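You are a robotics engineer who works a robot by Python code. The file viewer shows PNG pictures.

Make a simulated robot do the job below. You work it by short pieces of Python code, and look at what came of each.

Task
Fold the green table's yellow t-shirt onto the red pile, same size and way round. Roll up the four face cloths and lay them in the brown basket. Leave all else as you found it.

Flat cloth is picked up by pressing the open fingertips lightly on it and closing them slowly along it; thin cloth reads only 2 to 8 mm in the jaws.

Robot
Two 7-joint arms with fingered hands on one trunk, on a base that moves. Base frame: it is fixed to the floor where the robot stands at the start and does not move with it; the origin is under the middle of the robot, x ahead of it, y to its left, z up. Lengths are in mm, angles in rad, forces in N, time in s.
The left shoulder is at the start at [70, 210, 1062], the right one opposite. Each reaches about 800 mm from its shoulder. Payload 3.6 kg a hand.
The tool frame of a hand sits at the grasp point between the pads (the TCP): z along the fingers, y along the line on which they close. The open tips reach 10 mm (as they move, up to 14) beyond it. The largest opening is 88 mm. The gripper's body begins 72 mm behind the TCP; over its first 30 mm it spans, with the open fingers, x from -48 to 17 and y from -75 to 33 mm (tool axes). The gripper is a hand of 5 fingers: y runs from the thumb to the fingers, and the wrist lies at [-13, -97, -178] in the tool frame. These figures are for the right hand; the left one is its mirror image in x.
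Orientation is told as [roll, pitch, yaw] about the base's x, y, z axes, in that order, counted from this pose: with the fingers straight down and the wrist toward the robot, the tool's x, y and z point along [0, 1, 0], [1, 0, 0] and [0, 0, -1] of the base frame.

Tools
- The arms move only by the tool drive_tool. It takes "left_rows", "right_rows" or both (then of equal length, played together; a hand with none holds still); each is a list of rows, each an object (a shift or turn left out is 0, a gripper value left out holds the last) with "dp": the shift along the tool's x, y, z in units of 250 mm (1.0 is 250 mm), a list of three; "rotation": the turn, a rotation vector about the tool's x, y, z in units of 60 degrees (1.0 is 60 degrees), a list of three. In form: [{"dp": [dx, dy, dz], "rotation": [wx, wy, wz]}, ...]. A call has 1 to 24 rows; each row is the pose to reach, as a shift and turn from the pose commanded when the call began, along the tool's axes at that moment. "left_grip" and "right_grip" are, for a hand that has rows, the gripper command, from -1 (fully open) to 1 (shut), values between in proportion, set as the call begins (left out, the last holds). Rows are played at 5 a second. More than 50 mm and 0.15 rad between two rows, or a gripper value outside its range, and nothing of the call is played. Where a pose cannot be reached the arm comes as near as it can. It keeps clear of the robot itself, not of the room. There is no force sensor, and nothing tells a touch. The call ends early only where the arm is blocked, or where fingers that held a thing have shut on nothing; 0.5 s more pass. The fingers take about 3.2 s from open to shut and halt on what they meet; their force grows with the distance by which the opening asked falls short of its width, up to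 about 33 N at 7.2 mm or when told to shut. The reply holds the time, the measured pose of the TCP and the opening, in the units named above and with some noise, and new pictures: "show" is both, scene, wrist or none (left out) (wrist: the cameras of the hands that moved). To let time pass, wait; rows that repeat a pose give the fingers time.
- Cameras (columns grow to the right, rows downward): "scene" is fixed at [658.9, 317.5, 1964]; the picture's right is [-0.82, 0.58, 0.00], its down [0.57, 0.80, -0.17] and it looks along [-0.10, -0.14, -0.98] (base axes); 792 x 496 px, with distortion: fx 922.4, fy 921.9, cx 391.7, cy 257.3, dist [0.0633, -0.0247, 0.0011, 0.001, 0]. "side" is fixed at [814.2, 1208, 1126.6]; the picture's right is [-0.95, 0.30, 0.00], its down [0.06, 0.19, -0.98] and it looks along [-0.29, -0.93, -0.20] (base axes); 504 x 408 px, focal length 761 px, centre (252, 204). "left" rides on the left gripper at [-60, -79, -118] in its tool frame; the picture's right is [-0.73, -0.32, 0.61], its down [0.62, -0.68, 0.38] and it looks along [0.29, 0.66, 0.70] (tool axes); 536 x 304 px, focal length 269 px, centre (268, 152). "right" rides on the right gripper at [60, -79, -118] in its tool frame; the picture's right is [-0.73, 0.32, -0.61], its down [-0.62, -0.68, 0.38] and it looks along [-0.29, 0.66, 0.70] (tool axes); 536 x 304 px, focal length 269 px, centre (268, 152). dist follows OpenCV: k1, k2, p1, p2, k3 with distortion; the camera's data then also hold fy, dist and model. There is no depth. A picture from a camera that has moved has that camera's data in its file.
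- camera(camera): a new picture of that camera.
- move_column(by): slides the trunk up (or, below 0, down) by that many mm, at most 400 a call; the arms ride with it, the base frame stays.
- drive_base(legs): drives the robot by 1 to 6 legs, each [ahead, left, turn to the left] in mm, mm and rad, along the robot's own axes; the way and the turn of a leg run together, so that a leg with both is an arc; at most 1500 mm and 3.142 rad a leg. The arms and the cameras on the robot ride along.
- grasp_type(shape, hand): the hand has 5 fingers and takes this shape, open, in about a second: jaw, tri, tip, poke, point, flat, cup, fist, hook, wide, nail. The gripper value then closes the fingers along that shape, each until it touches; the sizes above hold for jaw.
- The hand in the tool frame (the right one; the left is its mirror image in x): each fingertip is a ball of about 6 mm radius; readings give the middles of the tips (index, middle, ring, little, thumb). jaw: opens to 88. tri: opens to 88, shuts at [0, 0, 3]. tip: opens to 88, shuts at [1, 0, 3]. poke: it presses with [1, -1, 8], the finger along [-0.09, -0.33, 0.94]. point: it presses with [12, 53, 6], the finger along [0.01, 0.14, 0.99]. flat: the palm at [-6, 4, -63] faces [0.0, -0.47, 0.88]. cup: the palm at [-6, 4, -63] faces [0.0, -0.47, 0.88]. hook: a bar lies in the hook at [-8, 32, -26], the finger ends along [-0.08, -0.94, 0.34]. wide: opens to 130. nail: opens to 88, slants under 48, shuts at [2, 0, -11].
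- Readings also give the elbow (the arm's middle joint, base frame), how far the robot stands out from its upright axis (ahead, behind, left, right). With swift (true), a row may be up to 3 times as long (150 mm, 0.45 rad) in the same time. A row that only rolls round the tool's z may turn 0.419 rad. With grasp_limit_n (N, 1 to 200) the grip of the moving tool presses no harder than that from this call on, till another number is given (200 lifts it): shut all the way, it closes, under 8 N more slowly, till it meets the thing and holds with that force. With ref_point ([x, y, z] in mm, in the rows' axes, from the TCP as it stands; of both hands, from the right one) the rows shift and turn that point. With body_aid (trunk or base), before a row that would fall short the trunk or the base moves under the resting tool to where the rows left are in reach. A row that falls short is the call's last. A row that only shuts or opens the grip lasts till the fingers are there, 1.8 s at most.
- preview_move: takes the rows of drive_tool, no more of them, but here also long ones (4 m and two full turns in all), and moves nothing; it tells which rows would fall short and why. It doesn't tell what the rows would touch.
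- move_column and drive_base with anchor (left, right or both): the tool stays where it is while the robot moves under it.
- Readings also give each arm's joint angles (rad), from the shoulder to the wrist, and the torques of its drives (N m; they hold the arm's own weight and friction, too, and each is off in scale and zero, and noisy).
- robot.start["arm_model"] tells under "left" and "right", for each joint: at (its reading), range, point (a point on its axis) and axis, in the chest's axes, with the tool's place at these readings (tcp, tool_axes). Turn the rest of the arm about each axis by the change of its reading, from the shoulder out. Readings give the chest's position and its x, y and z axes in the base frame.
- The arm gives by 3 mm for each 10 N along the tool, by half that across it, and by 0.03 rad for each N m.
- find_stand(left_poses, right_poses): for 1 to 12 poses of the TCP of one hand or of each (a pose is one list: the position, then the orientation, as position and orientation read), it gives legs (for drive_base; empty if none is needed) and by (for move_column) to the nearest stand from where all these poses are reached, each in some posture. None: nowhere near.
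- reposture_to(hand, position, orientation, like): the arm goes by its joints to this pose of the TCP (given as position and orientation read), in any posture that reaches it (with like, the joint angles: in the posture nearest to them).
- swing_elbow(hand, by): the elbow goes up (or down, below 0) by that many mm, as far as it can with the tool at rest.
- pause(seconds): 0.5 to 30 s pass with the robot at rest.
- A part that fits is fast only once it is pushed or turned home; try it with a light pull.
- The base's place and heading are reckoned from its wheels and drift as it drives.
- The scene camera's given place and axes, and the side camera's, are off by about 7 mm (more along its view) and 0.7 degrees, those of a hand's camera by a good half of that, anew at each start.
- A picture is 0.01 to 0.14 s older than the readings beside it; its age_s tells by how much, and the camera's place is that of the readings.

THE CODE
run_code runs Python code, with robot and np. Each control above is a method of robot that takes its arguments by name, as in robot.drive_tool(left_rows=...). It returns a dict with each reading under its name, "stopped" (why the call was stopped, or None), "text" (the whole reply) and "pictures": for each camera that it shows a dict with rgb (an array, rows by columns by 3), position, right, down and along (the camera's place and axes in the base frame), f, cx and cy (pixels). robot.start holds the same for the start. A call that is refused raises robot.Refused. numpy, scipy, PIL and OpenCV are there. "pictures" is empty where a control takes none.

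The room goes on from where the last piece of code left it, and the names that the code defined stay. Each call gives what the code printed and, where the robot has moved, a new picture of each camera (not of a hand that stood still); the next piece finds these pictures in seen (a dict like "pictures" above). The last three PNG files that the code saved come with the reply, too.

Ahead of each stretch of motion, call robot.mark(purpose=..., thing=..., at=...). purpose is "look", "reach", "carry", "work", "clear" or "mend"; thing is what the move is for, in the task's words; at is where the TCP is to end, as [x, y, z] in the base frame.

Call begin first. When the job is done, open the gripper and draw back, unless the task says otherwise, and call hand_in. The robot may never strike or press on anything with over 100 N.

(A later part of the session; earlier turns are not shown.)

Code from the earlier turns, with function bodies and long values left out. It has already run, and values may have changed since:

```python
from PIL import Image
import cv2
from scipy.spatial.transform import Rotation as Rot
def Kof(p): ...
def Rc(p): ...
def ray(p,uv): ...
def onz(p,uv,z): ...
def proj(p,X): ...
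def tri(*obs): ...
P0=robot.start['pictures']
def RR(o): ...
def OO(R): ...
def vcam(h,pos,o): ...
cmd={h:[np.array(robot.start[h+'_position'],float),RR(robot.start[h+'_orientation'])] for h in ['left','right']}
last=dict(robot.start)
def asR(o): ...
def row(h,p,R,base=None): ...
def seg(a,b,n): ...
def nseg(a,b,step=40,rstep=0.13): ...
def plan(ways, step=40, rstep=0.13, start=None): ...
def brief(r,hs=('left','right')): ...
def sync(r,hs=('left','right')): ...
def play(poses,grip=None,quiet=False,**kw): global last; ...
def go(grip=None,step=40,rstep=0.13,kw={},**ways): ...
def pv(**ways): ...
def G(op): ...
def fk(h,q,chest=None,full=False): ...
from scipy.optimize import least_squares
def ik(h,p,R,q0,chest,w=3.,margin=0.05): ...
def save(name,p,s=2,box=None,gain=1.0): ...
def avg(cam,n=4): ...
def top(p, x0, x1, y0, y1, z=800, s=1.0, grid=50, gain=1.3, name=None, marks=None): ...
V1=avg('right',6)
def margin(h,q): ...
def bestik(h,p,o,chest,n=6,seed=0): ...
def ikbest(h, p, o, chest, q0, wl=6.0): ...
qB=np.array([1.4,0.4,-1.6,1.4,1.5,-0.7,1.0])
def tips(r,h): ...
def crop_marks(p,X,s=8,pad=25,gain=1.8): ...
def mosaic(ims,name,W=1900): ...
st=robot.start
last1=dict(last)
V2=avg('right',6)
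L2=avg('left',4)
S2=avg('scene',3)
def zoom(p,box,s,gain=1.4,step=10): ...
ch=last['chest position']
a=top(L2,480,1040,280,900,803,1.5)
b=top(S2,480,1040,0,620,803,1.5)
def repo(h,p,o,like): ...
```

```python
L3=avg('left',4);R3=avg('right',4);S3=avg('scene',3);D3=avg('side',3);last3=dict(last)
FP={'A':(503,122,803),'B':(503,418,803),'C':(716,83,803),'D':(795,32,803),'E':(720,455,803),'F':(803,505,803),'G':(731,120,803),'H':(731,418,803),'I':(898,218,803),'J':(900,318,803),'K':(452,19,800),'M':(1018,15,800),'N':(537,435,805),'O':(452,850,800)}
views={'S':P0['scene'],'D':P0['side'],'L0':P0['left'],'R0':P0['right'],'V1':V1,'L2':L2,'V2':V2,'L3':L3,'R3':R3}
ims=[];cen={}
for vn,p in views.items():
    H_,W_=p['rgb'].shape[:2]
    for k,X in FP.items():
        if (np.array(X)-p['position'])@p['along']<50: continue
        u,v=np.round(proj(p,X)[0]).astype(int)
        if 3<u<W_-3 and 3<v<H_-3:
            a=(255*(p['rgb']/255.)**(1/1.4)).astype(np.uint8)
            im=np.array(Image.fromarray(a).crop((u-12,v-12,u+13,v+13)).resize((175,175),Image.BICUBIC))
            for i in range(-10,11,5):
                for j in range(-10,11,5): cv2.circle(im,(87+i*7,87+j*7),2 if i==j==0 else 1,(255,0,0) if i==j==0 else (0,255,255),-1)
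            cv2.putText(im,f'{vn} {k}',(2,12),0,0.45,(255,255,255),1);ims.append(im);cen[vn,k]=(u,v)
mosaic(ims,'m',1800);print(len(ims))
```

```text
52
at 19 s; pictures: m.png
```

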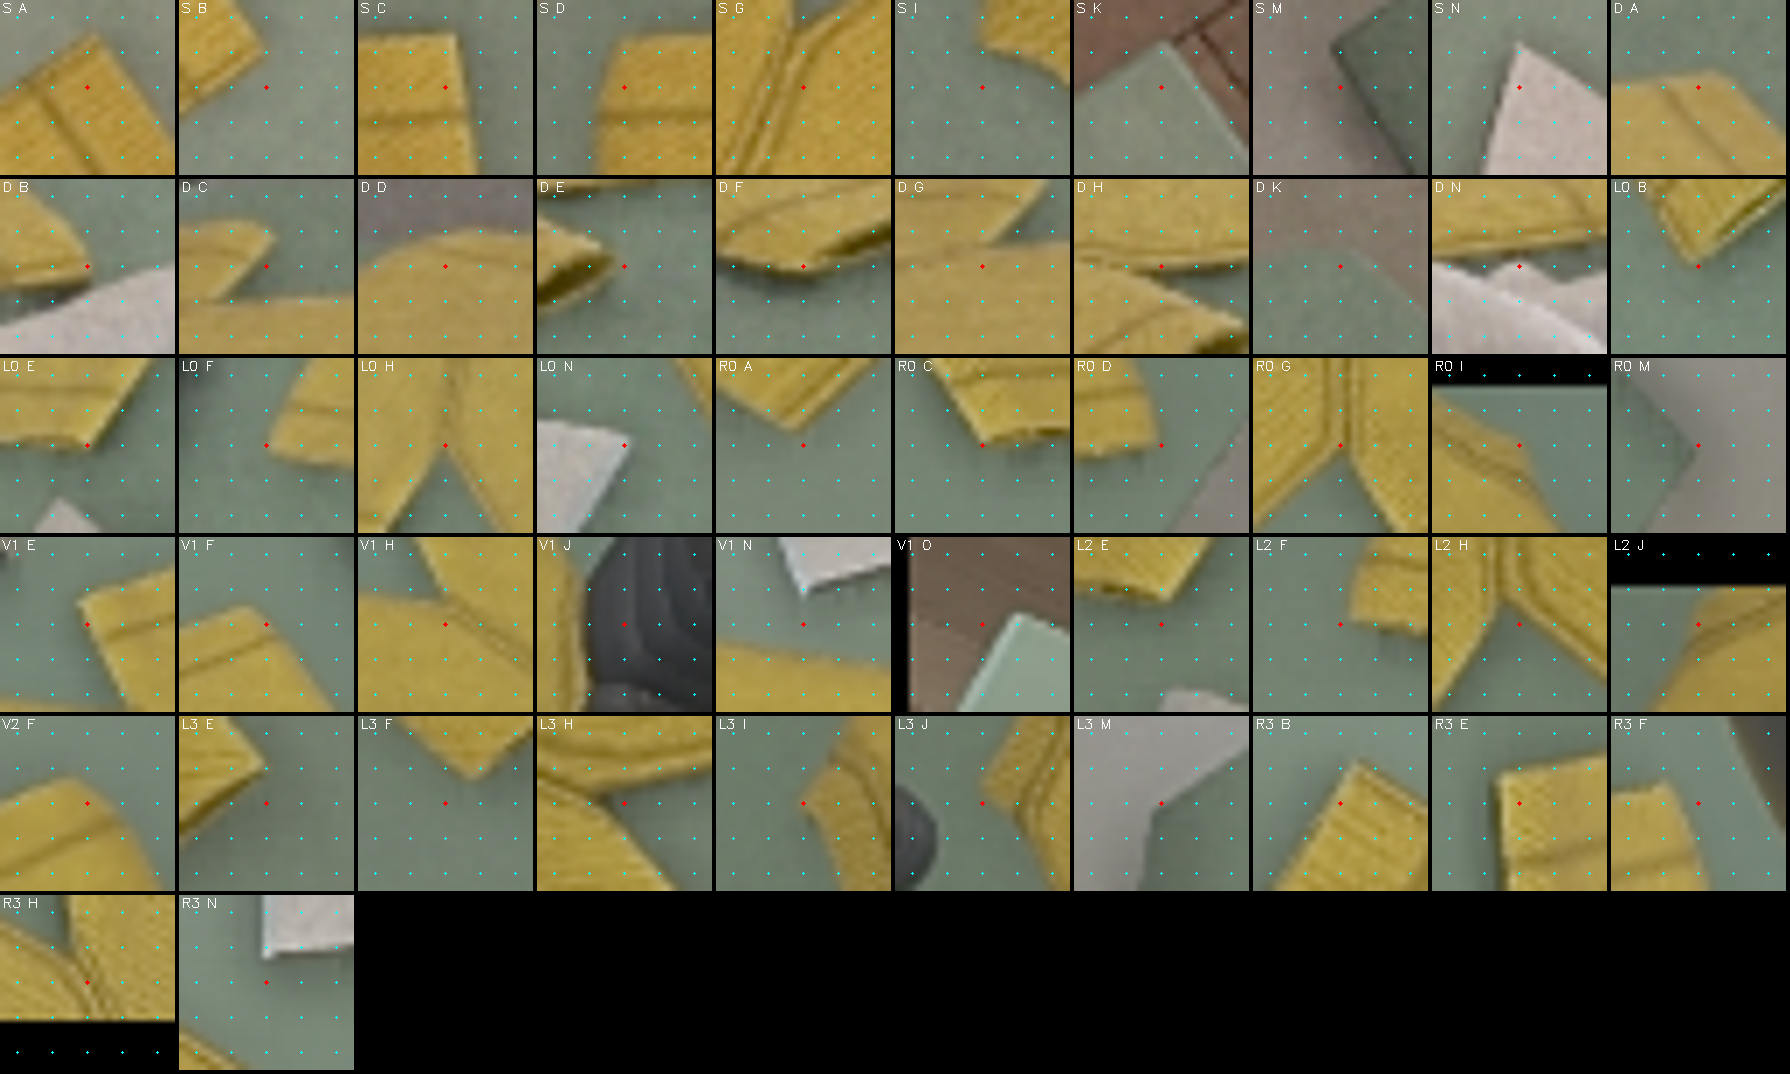

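```python
off={('S','A'):(1.3,-7.4),('S','B'):(0,-5),('S','C'):(1.7,-7.6),('S','D'):(-1,-7),('S','G'):(-1.6,-8),('S','I'):(-.6,-5.6),('S','K'):(.4,-6.7),('S','M'):(-1.6,-5.7),('S','N'):(0,-6.6),('D','A'):(3,-2.3),
('D','B'):(.4,.3),('D','C'):(1.3,-4.4),('D','E'):(-2,-1.6),('D','F'):(0,.3),('D','K'):(0,-3),('D','N'):(.3,-.7),('L0','B'):(-.7,-.3),
('L0','E'):(.4,.4),('L0','F'):(.4,1.1),('L0','H'):(-.3,1),('L0','N'):(1.1,-1.1),('R0','A'):(-1.6,-1.9),('R0','C'):(.3,-.6),('R0','D'):(-.3,0),('R0','G'):(0,1),('R0','I'):(.4,-.7),('R0','M'):(-.3,1),
('V1','E'):(-1.1,-3.3),('V1','F'):(-2.3,-2.7),('V1','H'):(-.3,-3.7),('V1','N'):(0,-3.7),('V1','O'):(4.7,-1.9),('L2','E'):(.9,-3.4),('L2','F'):(1.4,-.6),('L2','H'):(-2.4,-3),
('V2','F'):(-1.9,-3.7),('L3','E'):(0,-5.7),('L3','F'):(4,-3.3),('L3','H'):(-4,-1),('L3','I'):(0,0),('L3','J'):(-.3,-1.9),('L3','M'):(-1.3,1.4),('R3','B'):(2.6,-6.1),('R3','E'):(-2.9,-4.3),('R3','F'):(-4.4,-3.1),('R3','H'):(-2.4,-4.9),('R3','N'):(-.3,-3.1)}
obs=[(v,k,np.array(cen[v,k])+o) for (v,k),o in off.items()]
camof={'S':'scene','D':'side','L0':'left','L2':'left','L3':'left','R0':'right','V1':'right','V2':'right','R3':'right'}
moved={'L2','V2','L3','R3'}
def adj(p,d):
    q=dict(p);M=Rc(p);q['position']=np.array(p['position'])+M.T@d[:3]
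    M2=Rot.from_rotvec(d[3:]).as_matrix()@M;q['right'],q['down'],q['along']=M2;return q
def odo(X,o):  # world -> present robot frame
    c=np.array([600,300.]);a=o[2];X=np.array(X,float).copy()
    d=X[:2]-c;X[:2]=c+np.array([np.cos(a)*d[0]-np.sin(a)*d[1],np.sin(a)*d[0]+np.cos(a)*d[1]])+o[:2];return X
tipobs=[('scene',tips(st,'right')[:3].mean(0),(.3,-3.5)),('scene',tips(last1,'right')[:3].mean(0),(1.5,-4.5)),('scene',tips(st,'left')[:3].mean(0),(-1,-8)),('side',tips(st,'right')[[0,4]].mean(0),(2,-1.5)),('side',tips(st,'left')[[2,3,4]].mean(0),(2.5,1))]
tipobs=[(c,X,proj(P0[c],X)[0]+o) for c,X,o in tipobs]
keys=list(FP);cn=['scene','side','left','right']
def unpack(x): return {c:x[6*i:6*i+6] for i,c in enumerate(cn)},x[24:27],x[27],{k:x[28+3*i:31+3*i] for i,k in enumerate(keys)}
def res(x):
    C,o,zt,Xs=unpack(x);r=[]
    for v,k,uv in obs:
        X=odo(Xs[k],o) if v in moved else Xs[k]
        r+=list((proj(adj(views[v],C[camof[v]]),X)[0]-uv)/0.9)
    for c,X,uv in tipobs: r+=list((proj(adj(P0[c],C[c]),X)[0]-uv)/1.5)
    for c in cn:
        s=1 if c in('scene','side') else .55
        r+=list(C[c][:3]/(5*s))+list(C[c][3:]/(0.008*s))
    r+=[o[0]/5,o[1]/5,o[2]/0.008]
    for k in keys: r+=[(Xs[k][2]-zt)/0.1] if k in'KMO' else [(Xs[k][2]-zt-3.5)/(5 if k=='N' else 2)]
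    return np.array(r)
x0=np.r_[np.zeros(27),800,np.array([FP[k] for k in keys],float).ravel()]
s=least_squares(res,x0,x_scale='jac',loss='soft_l1');CAL,ODO,zt,XS=unpack(s.x)
print('rms',np.sqrt((s.fun**2).mean()),'zt',zt,'sd',np.sqrt(np.linalg.pinv(s.jac.T@s.jac)[27,27]),'odo',ODO[:2],ODO[2])
for c in cn: print(c,CAL[c][:3],np.degrees(CAL[c][3:]).round(2).tolist())
for k in keys: print(k,odo(XS[k],ODO))
```

```text
rms 0.5410942562311202 zt 800.2333092707778 sd 1.9377038308867167 odo [ 0.8 -0.9] -0.00042121615785652036
scene [-1.9  0.3 -5.2] [0.29, -0.09, -0.21]
side [-0.1 -4.   7.1] [0.31, 0.06, 0.4]
left [-2.   1.8 -1.6] [-0.22, 0.05, -0.53]
right [ 1.2  2.9 -6.2] [0.07, -0.36, 0.25]
A [499.7 119.9 804.1]
B [504.9 419.5 804.1]
C [714.1  79.7 805.4]
D [795.3  26.7 803.4]
E [720.8 453.7 805. ]
F [802.3 504.1 803.5]
G [731.3 114.8 802.5]
H [735.4 418.9 802.8]
I [901.  215.4 803.2]
J [903.  315.2 803.7]
K [451.3  16.5 800.2]
M [1021.6    9.9  800.2]
N [538.4 434.  805.7]
O [462.  856.7 800.2]
at 19 s; pictures: none, as the robot has not moved
```

```python
def cam(c,n=2): return adj(avg(c,n),CAL[c])
def G(op): return float(np.clip(1-2*op/87.8,-1,1))
def tp(r=None,hs=('left','right')):
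    r=r or last
    for h in hs: print('  ',h,'tool tips',r[h+'_fingertips'],'\n      z bottoms',(tips(r,h)[:,2]-6).round(1),'tq',r[h+'_joint torques'])
robot.mark(purpose='reach',thing='yellow t-shirt, left sleeve and hem corner',at=[792,471,815])
r=go(left=[((792,471,850),(0,0,-1.08),25),((792,471,826),(0,0,-1.08),8)],right=[((522,395,850),(0,0,1.53),25),((522,395,826),(0,0,1.53),8)],grip={'left':G(34),'right':G(32)})
tp()
```

```text
left [792.4, 470.9, 826.5] [-0.002, -0.002, -1.082] open 33.5 elbow [474.0, 578.0, 1085.0] q [1.283, 0.951, -1.553, 1.107, 2.135, -0.969, -1.189]
  right [521.7, 394.7, 825.6] [0.003, 0.003, 1.527] open 32.8 elbow [545.0, 4.0, 1010.0] q [1.114, -0.164, -1.613, 1.557, 0.979, -0.967, 0.236]
  t 22.0 stopped None chest [212.1, 138.5, 1142.0]
   left tool tips [[-5.0, 23.1, 4.9], [9.0, 23.3, 2.7], [23.6, 23.5, -1.0], [35.7, 25.3, -10.2], [-0.3, -24.2, 1.7]] 
      z bottoms [815.7 817.8 821.5 830.7 818.8] tq [12.54, 3.39, 4.87, -0.3, 0.31, 0.24, -0.04]
   right tool tips [[5.0, 22.3, 2.7], [-8.7, 22.0, 2.9], [-22.3, 21.6, -0.4], [-35.0, 23.4, -9.8], [-1.0, -22.5, 2.1]] 
      z bottoms [816.8 816.6 819.9 829.2 817.6] tq [9.72, -3.28, 5.7, 2.27, -0.07, 0.51, -0.03]
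at 22 s; pictures: scene, right, left, side
```

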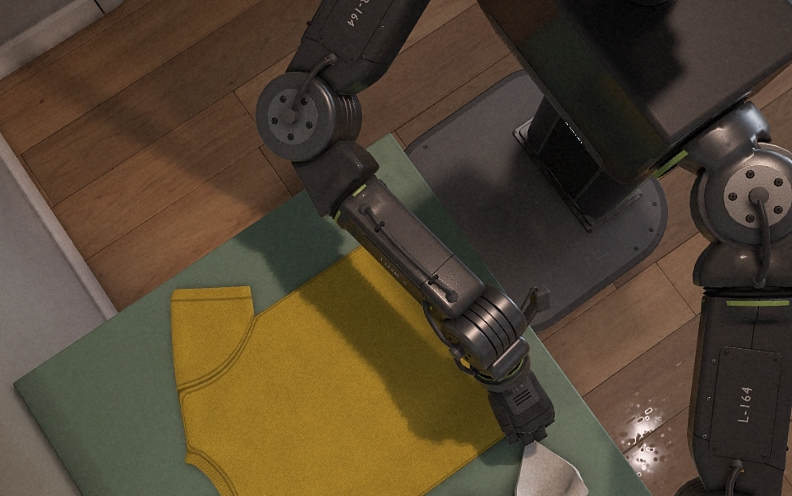

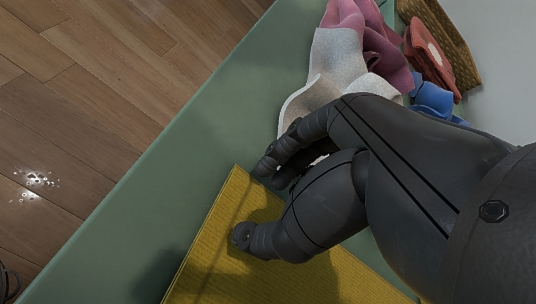

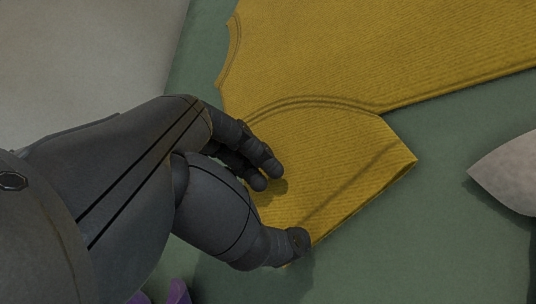

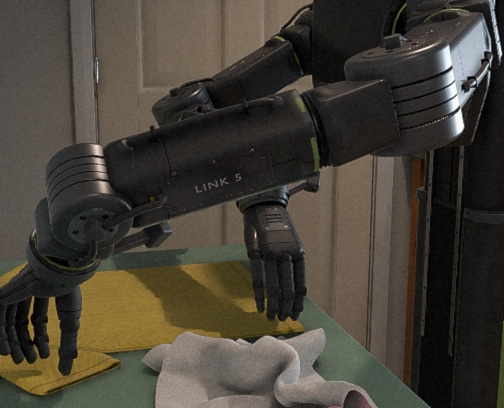

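```python
r=go(left=[((792,471,809.5),(0,0,-1.08),5)],right=[((522,394,809.5),(0,0,1.53),5)])
tp()
mosaic([zoom(cam('left'),(200,110,440,300),4,step=20),zoom(cam('right'),(160,100,360,290),4,step=20)],'m')
```

```text
left [792.2, 470.6, 811.9] [0.0, -0.005, -1.084] open 33.5 elbow [476.0, 574.0, 1077.0] q [1.246, 0.93, -1.539, 1.073, 2.145, -0.955, -1.223]
  right [521.3, 393.4, 811.1] [0.002, 0.002, 1.527] open 32.8 elbow [542.0, 3.1, 1002.0] q [1.087, -0.161, -1.632, 1.536, 0.962, -0.941, 0.222]
  t 23.2 stopped None chest [211.2, 138.1, 1142.3]
   left tool tips [[-5.9, 22.3, 3.2], [9.0, 23.3, 2.7], [23.6, 23.5, -1.0], [35.7, 25.3, -10.2], [-0.3, -24.2, 1.7]] 
      z bottoms [802.8 803.3 807.  816.2 804.1] tq [10.81, 2.08, 3.62, 0.01, 0.11, 0.02, -0.09]
   right tool tips [[5.0, 22.3, 2.7], [-8.7, 22.0, 2.9], [-22.3, 21.6, -0.4], [-35.0, 23.4, -9.8], [-1.9, -22.6, 1.8]] 
      z bottoms [802.4 802.1 805.4 814.8 803.3] tq [8.24, -2.51, 3.71, 1.75, 0.08, 0.19, -0.04]
at 23 s; pictures: scene, right, left, side, m.png
```

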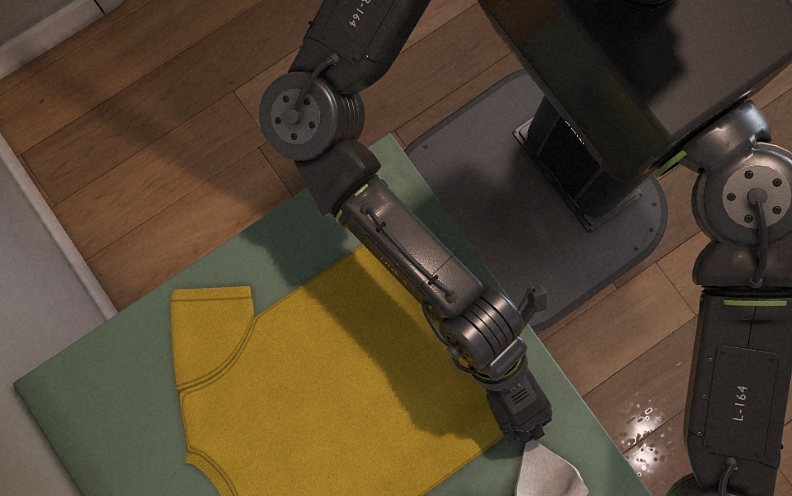

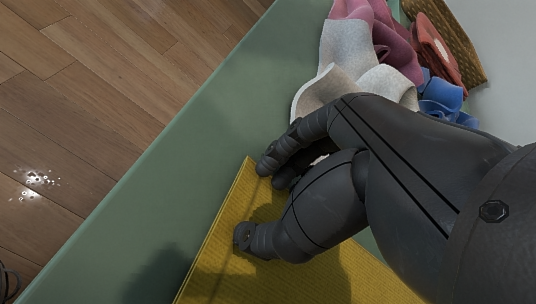

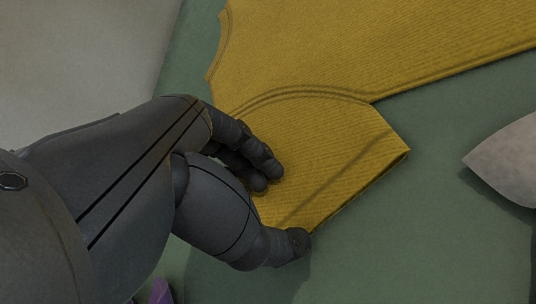

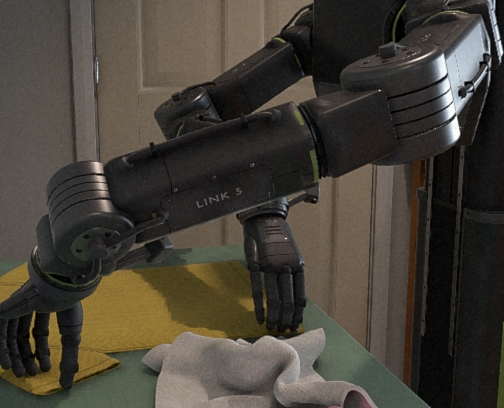

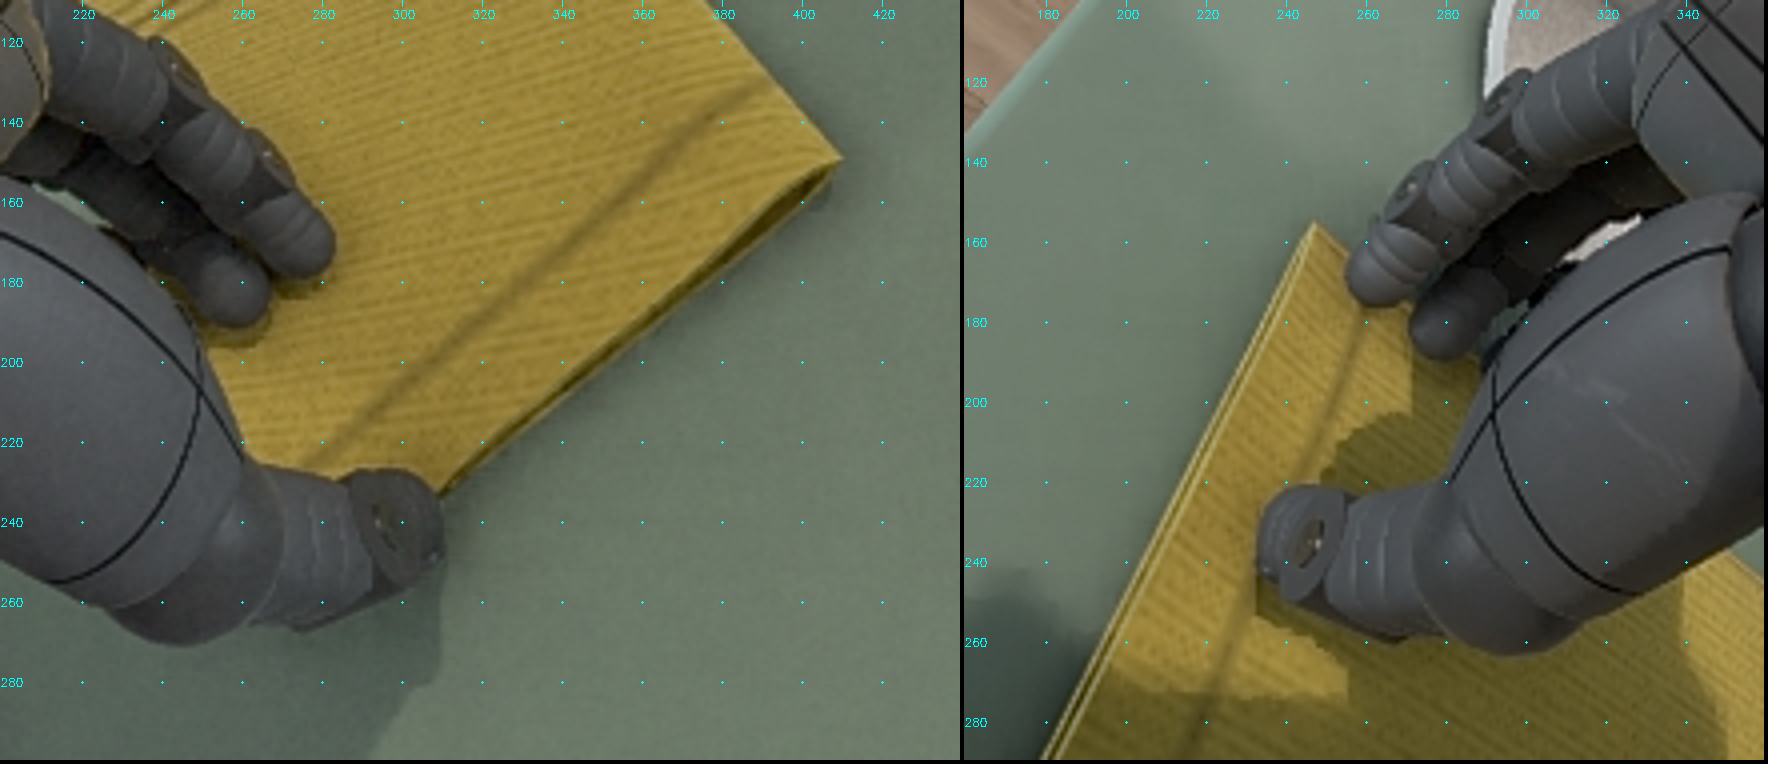

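```python
def hold(hs,n,grip=None,dz=0,**kw):
    ps={h:[(cmd[h][0]+np.array([0,0,dz*(i+1)/n]),cmd[h][1]) for i in range(n)] for h in hs}
    return play(ps,grip,**kw)
r=hold(['left','right'],8,{'left':1,'right':1},dz=-0.5)
tp()
mosaic([zoom(cam('left'),(200,110,440,300),4,step=20),zoom(cam('right'),(160,100,360,290),4,step=20)],'m')
```

```text
left [792.1, 470.7, 811.9] [0.0, -0.004, -1.084] open 0.0 elbow [476.0, 574.0, 1077.0] q [1.246, 0.93, -1.539, 1.07, 2.143, -0.956, -1.223]
  right [521.2, 393.6, 811.3] [0.002, 0.002, 1.527] open 0.0 elbow [542.0, 3.1, 1002.0] q [1.089, -0.162, -1.632, 1.534, 0.962, -0.941, 0.222]
  t 26.8 stopped None chest [210.9, 137.8, 1142.1]
   left tool tips [[-5.7, 3.0, 3.8], [10.0, -0.1, 2.4], [22.7, -2.2, 1.4], [36.3, -0.5, -10.3], [-0.2, -6.3, 2.5]] 
      z bottoms [802.1 803.5 804.5 816.2 803.4] tq [10.93, 2.45, 3.41, -0.25, 0.09, 0.12, -0.06]
   right tool tips [[4.9, 3.7, 3.8], [-8.7, 2.2, 3.4], [-23.1, -0.7, -0.5], [-36.2, 0.4, -9.9], [0.0, -9.1, 2.6]] 
      z bottoms [801.5 801.9 805.8 815.1 802.7] tq [8.41, -2.92, 3.05, 1.51, 0.04, -0.04, -0.04]
at 27 s; pictures: scene, right, left, side, m.png
```

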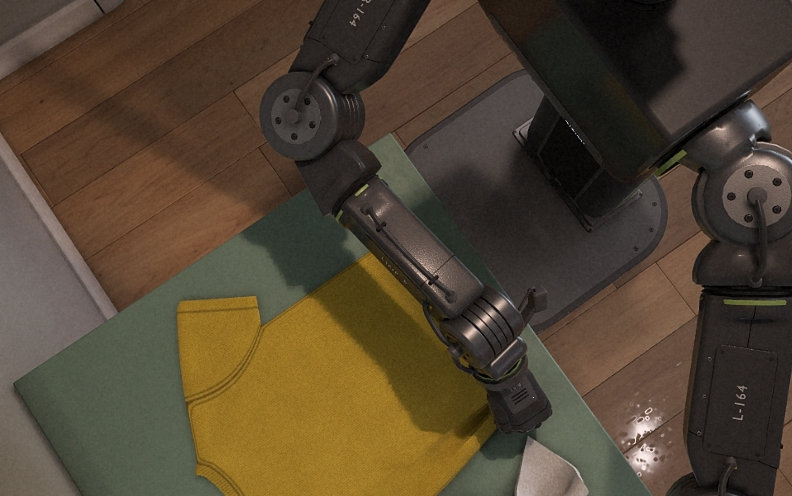

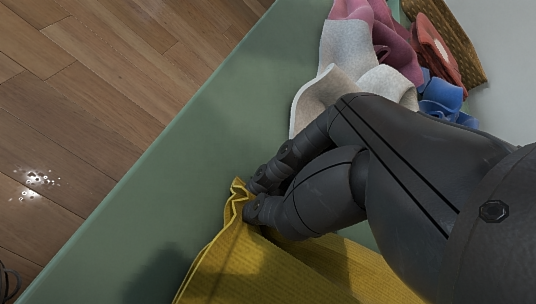

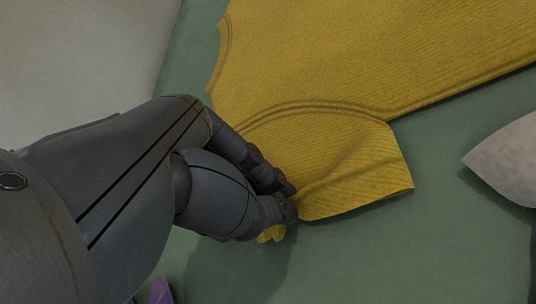

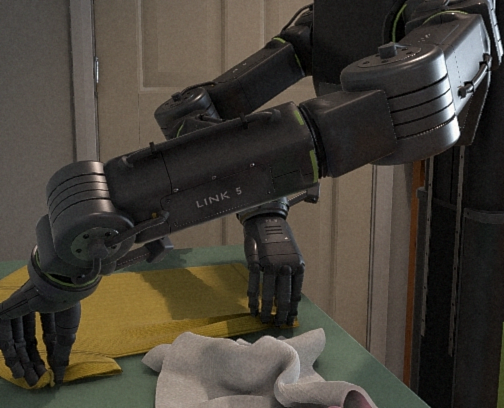

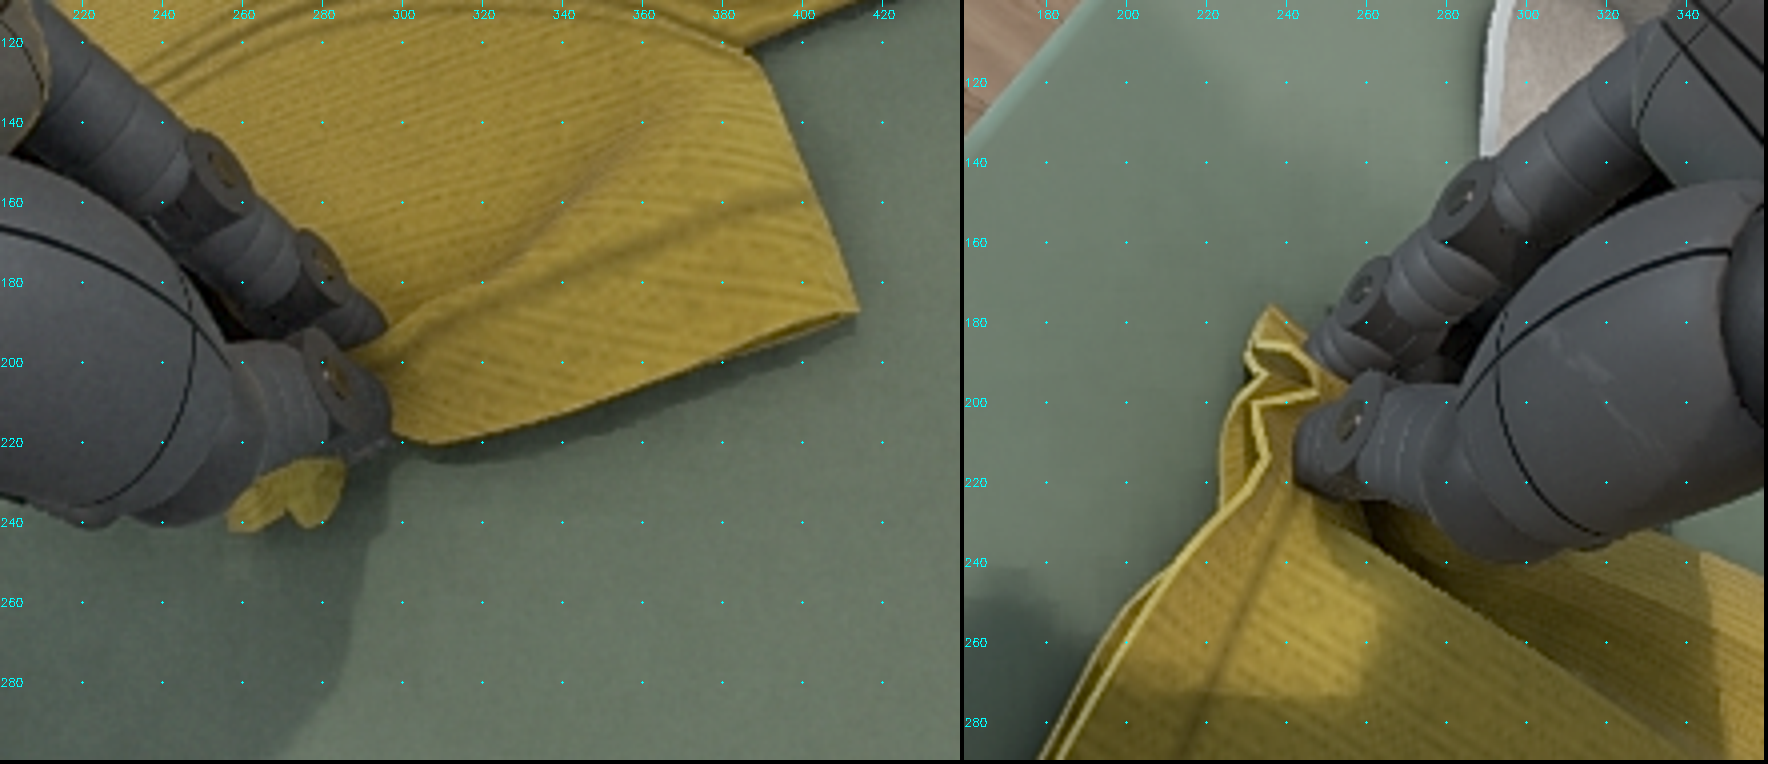

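```python
S=cam('scene');Lc=cam('left');Rcam=cam('right')
mosaic([top(S,440,960,0,560,803,1.6),top(Lc,440,960,0,560,803,1.6)],'t1')
```

```text
at 27 s; pictures: t1.png
```

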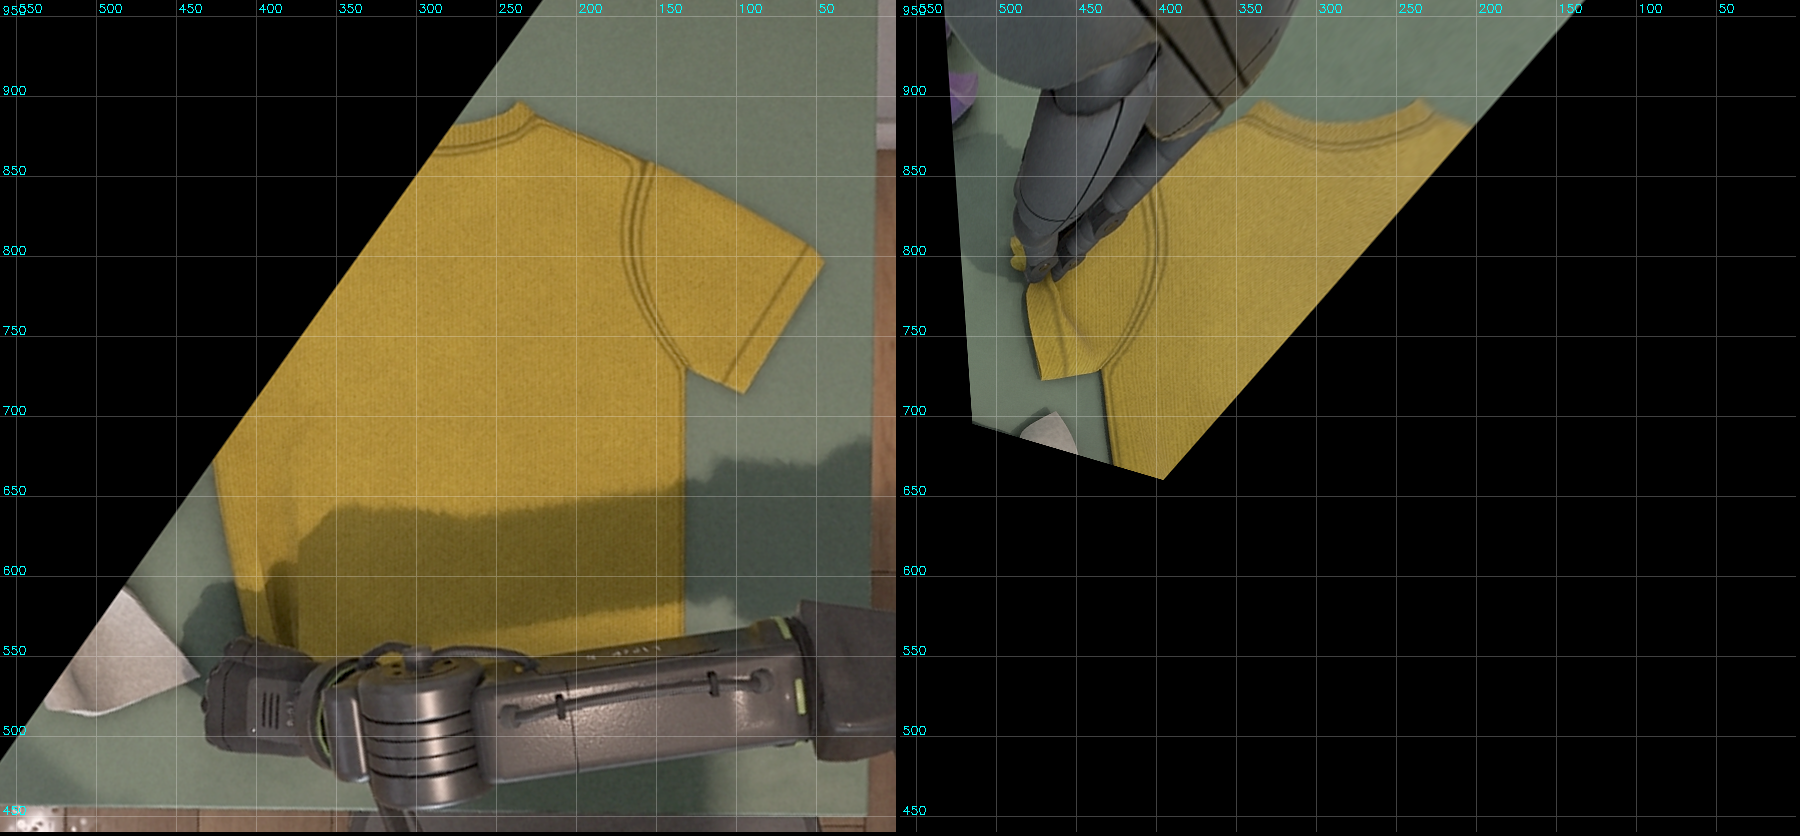

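```python
def Rx(a): return Rot.from_rotvec([a,0,0]).as_matrix()
def Ry(a): return Rot.from_rotvec([0,a,0]).as_matrix()
def Rz(a): return Rot.from_rotvec([0,0,a]).as_matrix()
def arc(p0,p1,hgt,n,Rf):
    p0=np.array(p0,float);p1=np.array(p1,float);out=[]
    for t in np.linspace(0,1,n+1)[1:]:
        u=(1-np.cos(np.pi*t))/2;p=p0+(p1-p0)*u;p[2]+=hgt*np.sin(np.pi*t);out.append((p,Rf(t)))
    return out
def pvp(poses):
    r=robot.preview_move(**{h+'_rows':[row(h,*x) for x in v] for h,v in poses.items()});t=r['text'].split('\n')
    print([x for x in t if 'fingertips' not in x]);return 'every row' in r['text']
n=16
ps={'left':arc(cmd['left'][0],(792,262,826),85,n,lambda t:Rx(0.35*t)@RR((0,0,-1.08-0.55*t))),
    'right':arc(cmd['right'][0],(521,335,824),24,n,lambda t:Rx(0.45*t)@RR((0,0,1.53)))}
if pvp(ps):
    robot.mark(purpose='work',thing='yellow t-shirt, fold the left side in',at=[792,262,826])
    play(ps);tp()
    S=cam('scene');Lc=cam('left');Rcam=cam('right')
    mosaic([top(S,440,960,0,560,803,1.6),zoom(cam('side'),(0,200,400,408),2,step=50)],'t1')
```

```text
['every row is in reach']
  left [792.5, 261.4, 827.0] [-0.023, 0.347, -1.63] open 0.0 elbow [568.0, 444.0, 1097.0] q [1.431, 0.419, -1.71, 1.077, 1.822, -1.189, -1.031]
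  right [520.9, 335.2, 824.4] [0.019, -0.447, 1.525] open 0.0 elbow [517.0, -122.0, 953.0] q [0.904, 0.25, -1.578, 1.876, 0.766, -0.511, 0.169]
  t 31.3 stopped None chest [212.3, 136.8, 1141.7]
   left tool tips [[-5.7, 3.0, 3.8], [10.0, -0.1, 2.4], [22.7, -2.2, 1.4], [36.3, -0.5, -10.3], [-0.2, -6.3, 2.5]] 
      z bottoms [816.5 818.6 819.9 830.1 820.8] tq [16.38, 0.76, 4.64, -0.6, 0.18, 0.1, -0.07]
   right tool tips [[4.9, 3.7, 3.8], [-8.3, 1.8, 3.3], [-23.1, -0.7, -0.5], [-36.2, 0.4, -9.9], [0.3, -7.0, 3.1]] 
      z bottoms [816.7 816.1 818.2 826.9 812.6] tq [9.27, -2.32, 4.76, 3.66, 0.06, 0.53, 0.03]
at 31 s; pictures: scene, right, left, side, t1.png
```

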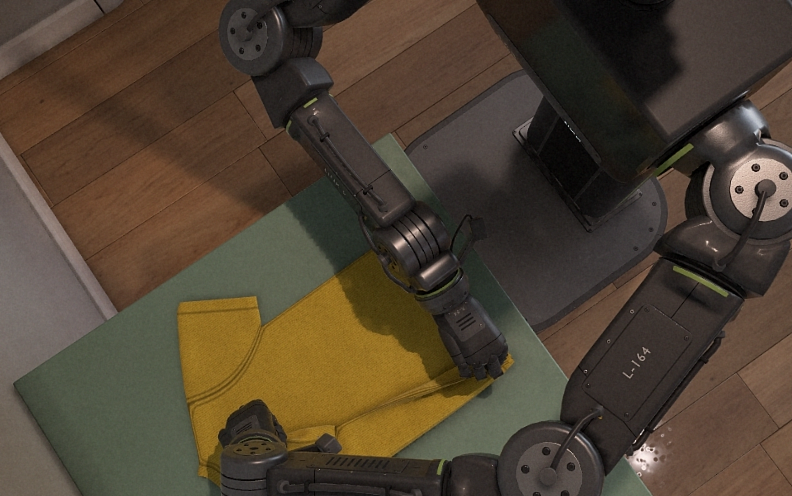

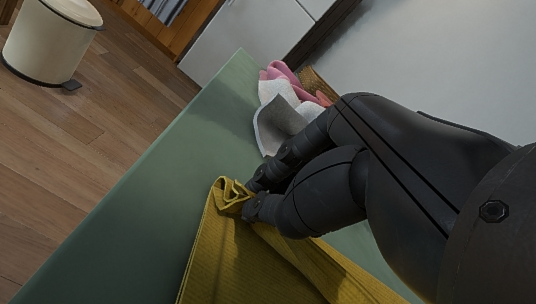

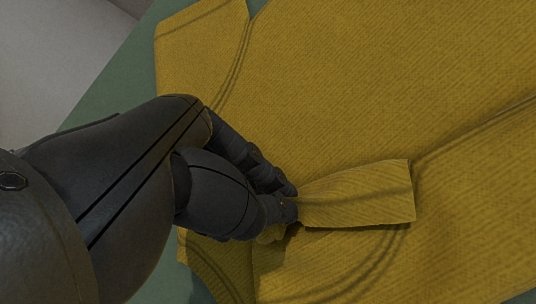

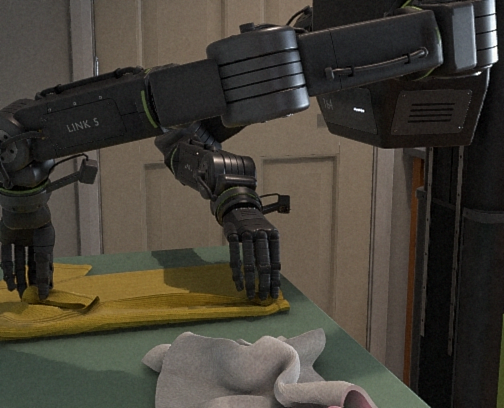

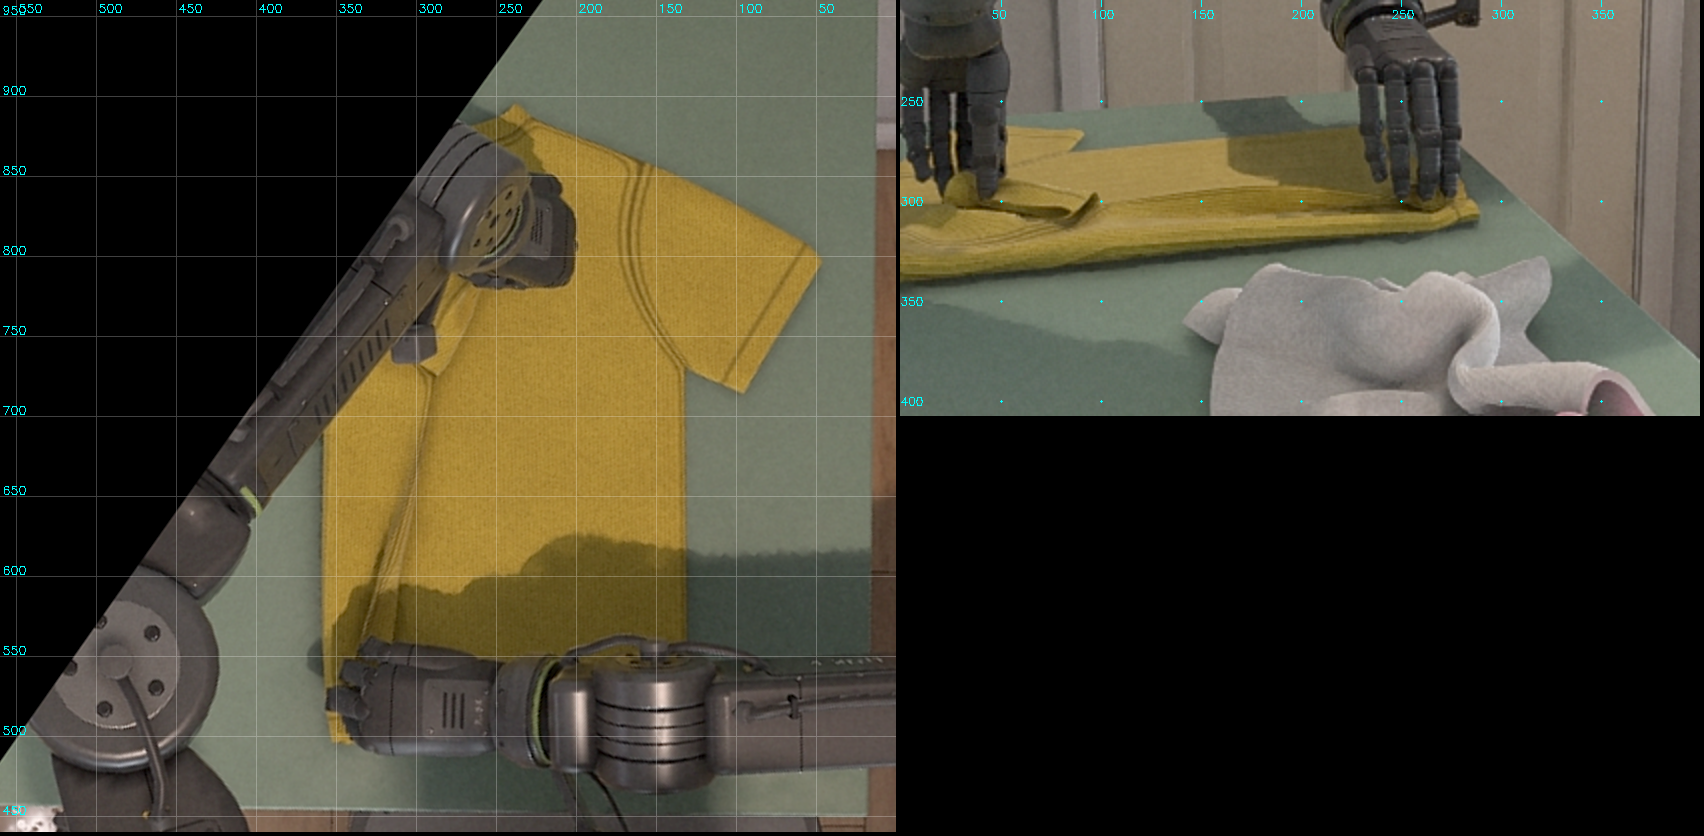

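```python
robot.mark(purpose='work',thing='yellow t-shirt, set the left fold',at=[792,274,826])
go(left=[((792,274,827),cmd['left'][1],5)],right=[((522,349,826),cmd['right'][1],5)])
robot.mark(purpose='clear',thing='yellow t-shirt',at=[792,274,829])
hold(['left','right'],6,{'left':G(48),'right':G(48)},dz=3);tp()
S=cam('scene');Lc=cam('left');Rcam=cam('right')
mosaic([top(S,440,960,100,460,803,1.6),zoom(Lc,(160,100,460,304),3,step=50),zoom(cam('side'),(0,230,330,360),3,step=50),zoom(Rcam,(160,100,400,304),3,step=50)],'t1')
```

```text
left [792.2, 273.4, 827.4] [-0.023, 0.347, -1.632] open 0.0 elbow [565.0, 452.0, 1097.0] q [1.429, 0.447, -1.705, 1.089, 1.82, -1.194, -1.047]
  right [522.3, 349.6, 826.3] [0.019, -0.447, 1.525] open 0.0 elbow [519.0, -108.0, 953.0] q [0.906, 0.202, -1.574, 1.836, 0.766, -0.52, 0.173]
  t 32.4 stopped None chest [212.4, 137.0, 1141.7]
  left [792.2, 273.8, 830.6] [-0.023, 0.347, -1.632] open 48.0 elbow [566.0, 453.0, 1102.0] q [1.447, 0.449, -1.73, 1.094, 1.841, -1.185, -1.047]
  right [522.0, 349.9, 829.1] [0.019, -0.447, 1.525] open 47.6 elbow [519.0, -108.0, 954.0] q [0.908, 0.202, -1.571, 1.841, 0.766, -0.525, 0.176]
  t 34.7 stopped None chest [212.4, 137.1, 1142.4]
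   left tool tips [[-4.5, 29.8, 3.5], [8.8, 29.8, 2.5], [22.8, 29.7, 0.4], [35.7, 32.7, -10.1], [0.3, -31.0, 1.6]] 
      z bottoms [811.3 811.9 813.6 822.2 833.6] tq [16.28, 0.42, 4.75, -0.62, 0.18, 0.06, -0.06]
   right tool tips [[5.9, 30.6, 2.5], [-8.8, 29.5, 3.2], [-23.3, 29.7, 0.3], [-35.1, 32.8, -9.8], [0.1, -31.1, 1.6]] 
      z bottoms [834.2 832.8 835.3 845.5 808.2] tq [9.7, -2.69, 5.02, 3.55, 0.03, 0.7, -0.02]
at 35 s; pictures: scene, right, left, side, t1.png
```

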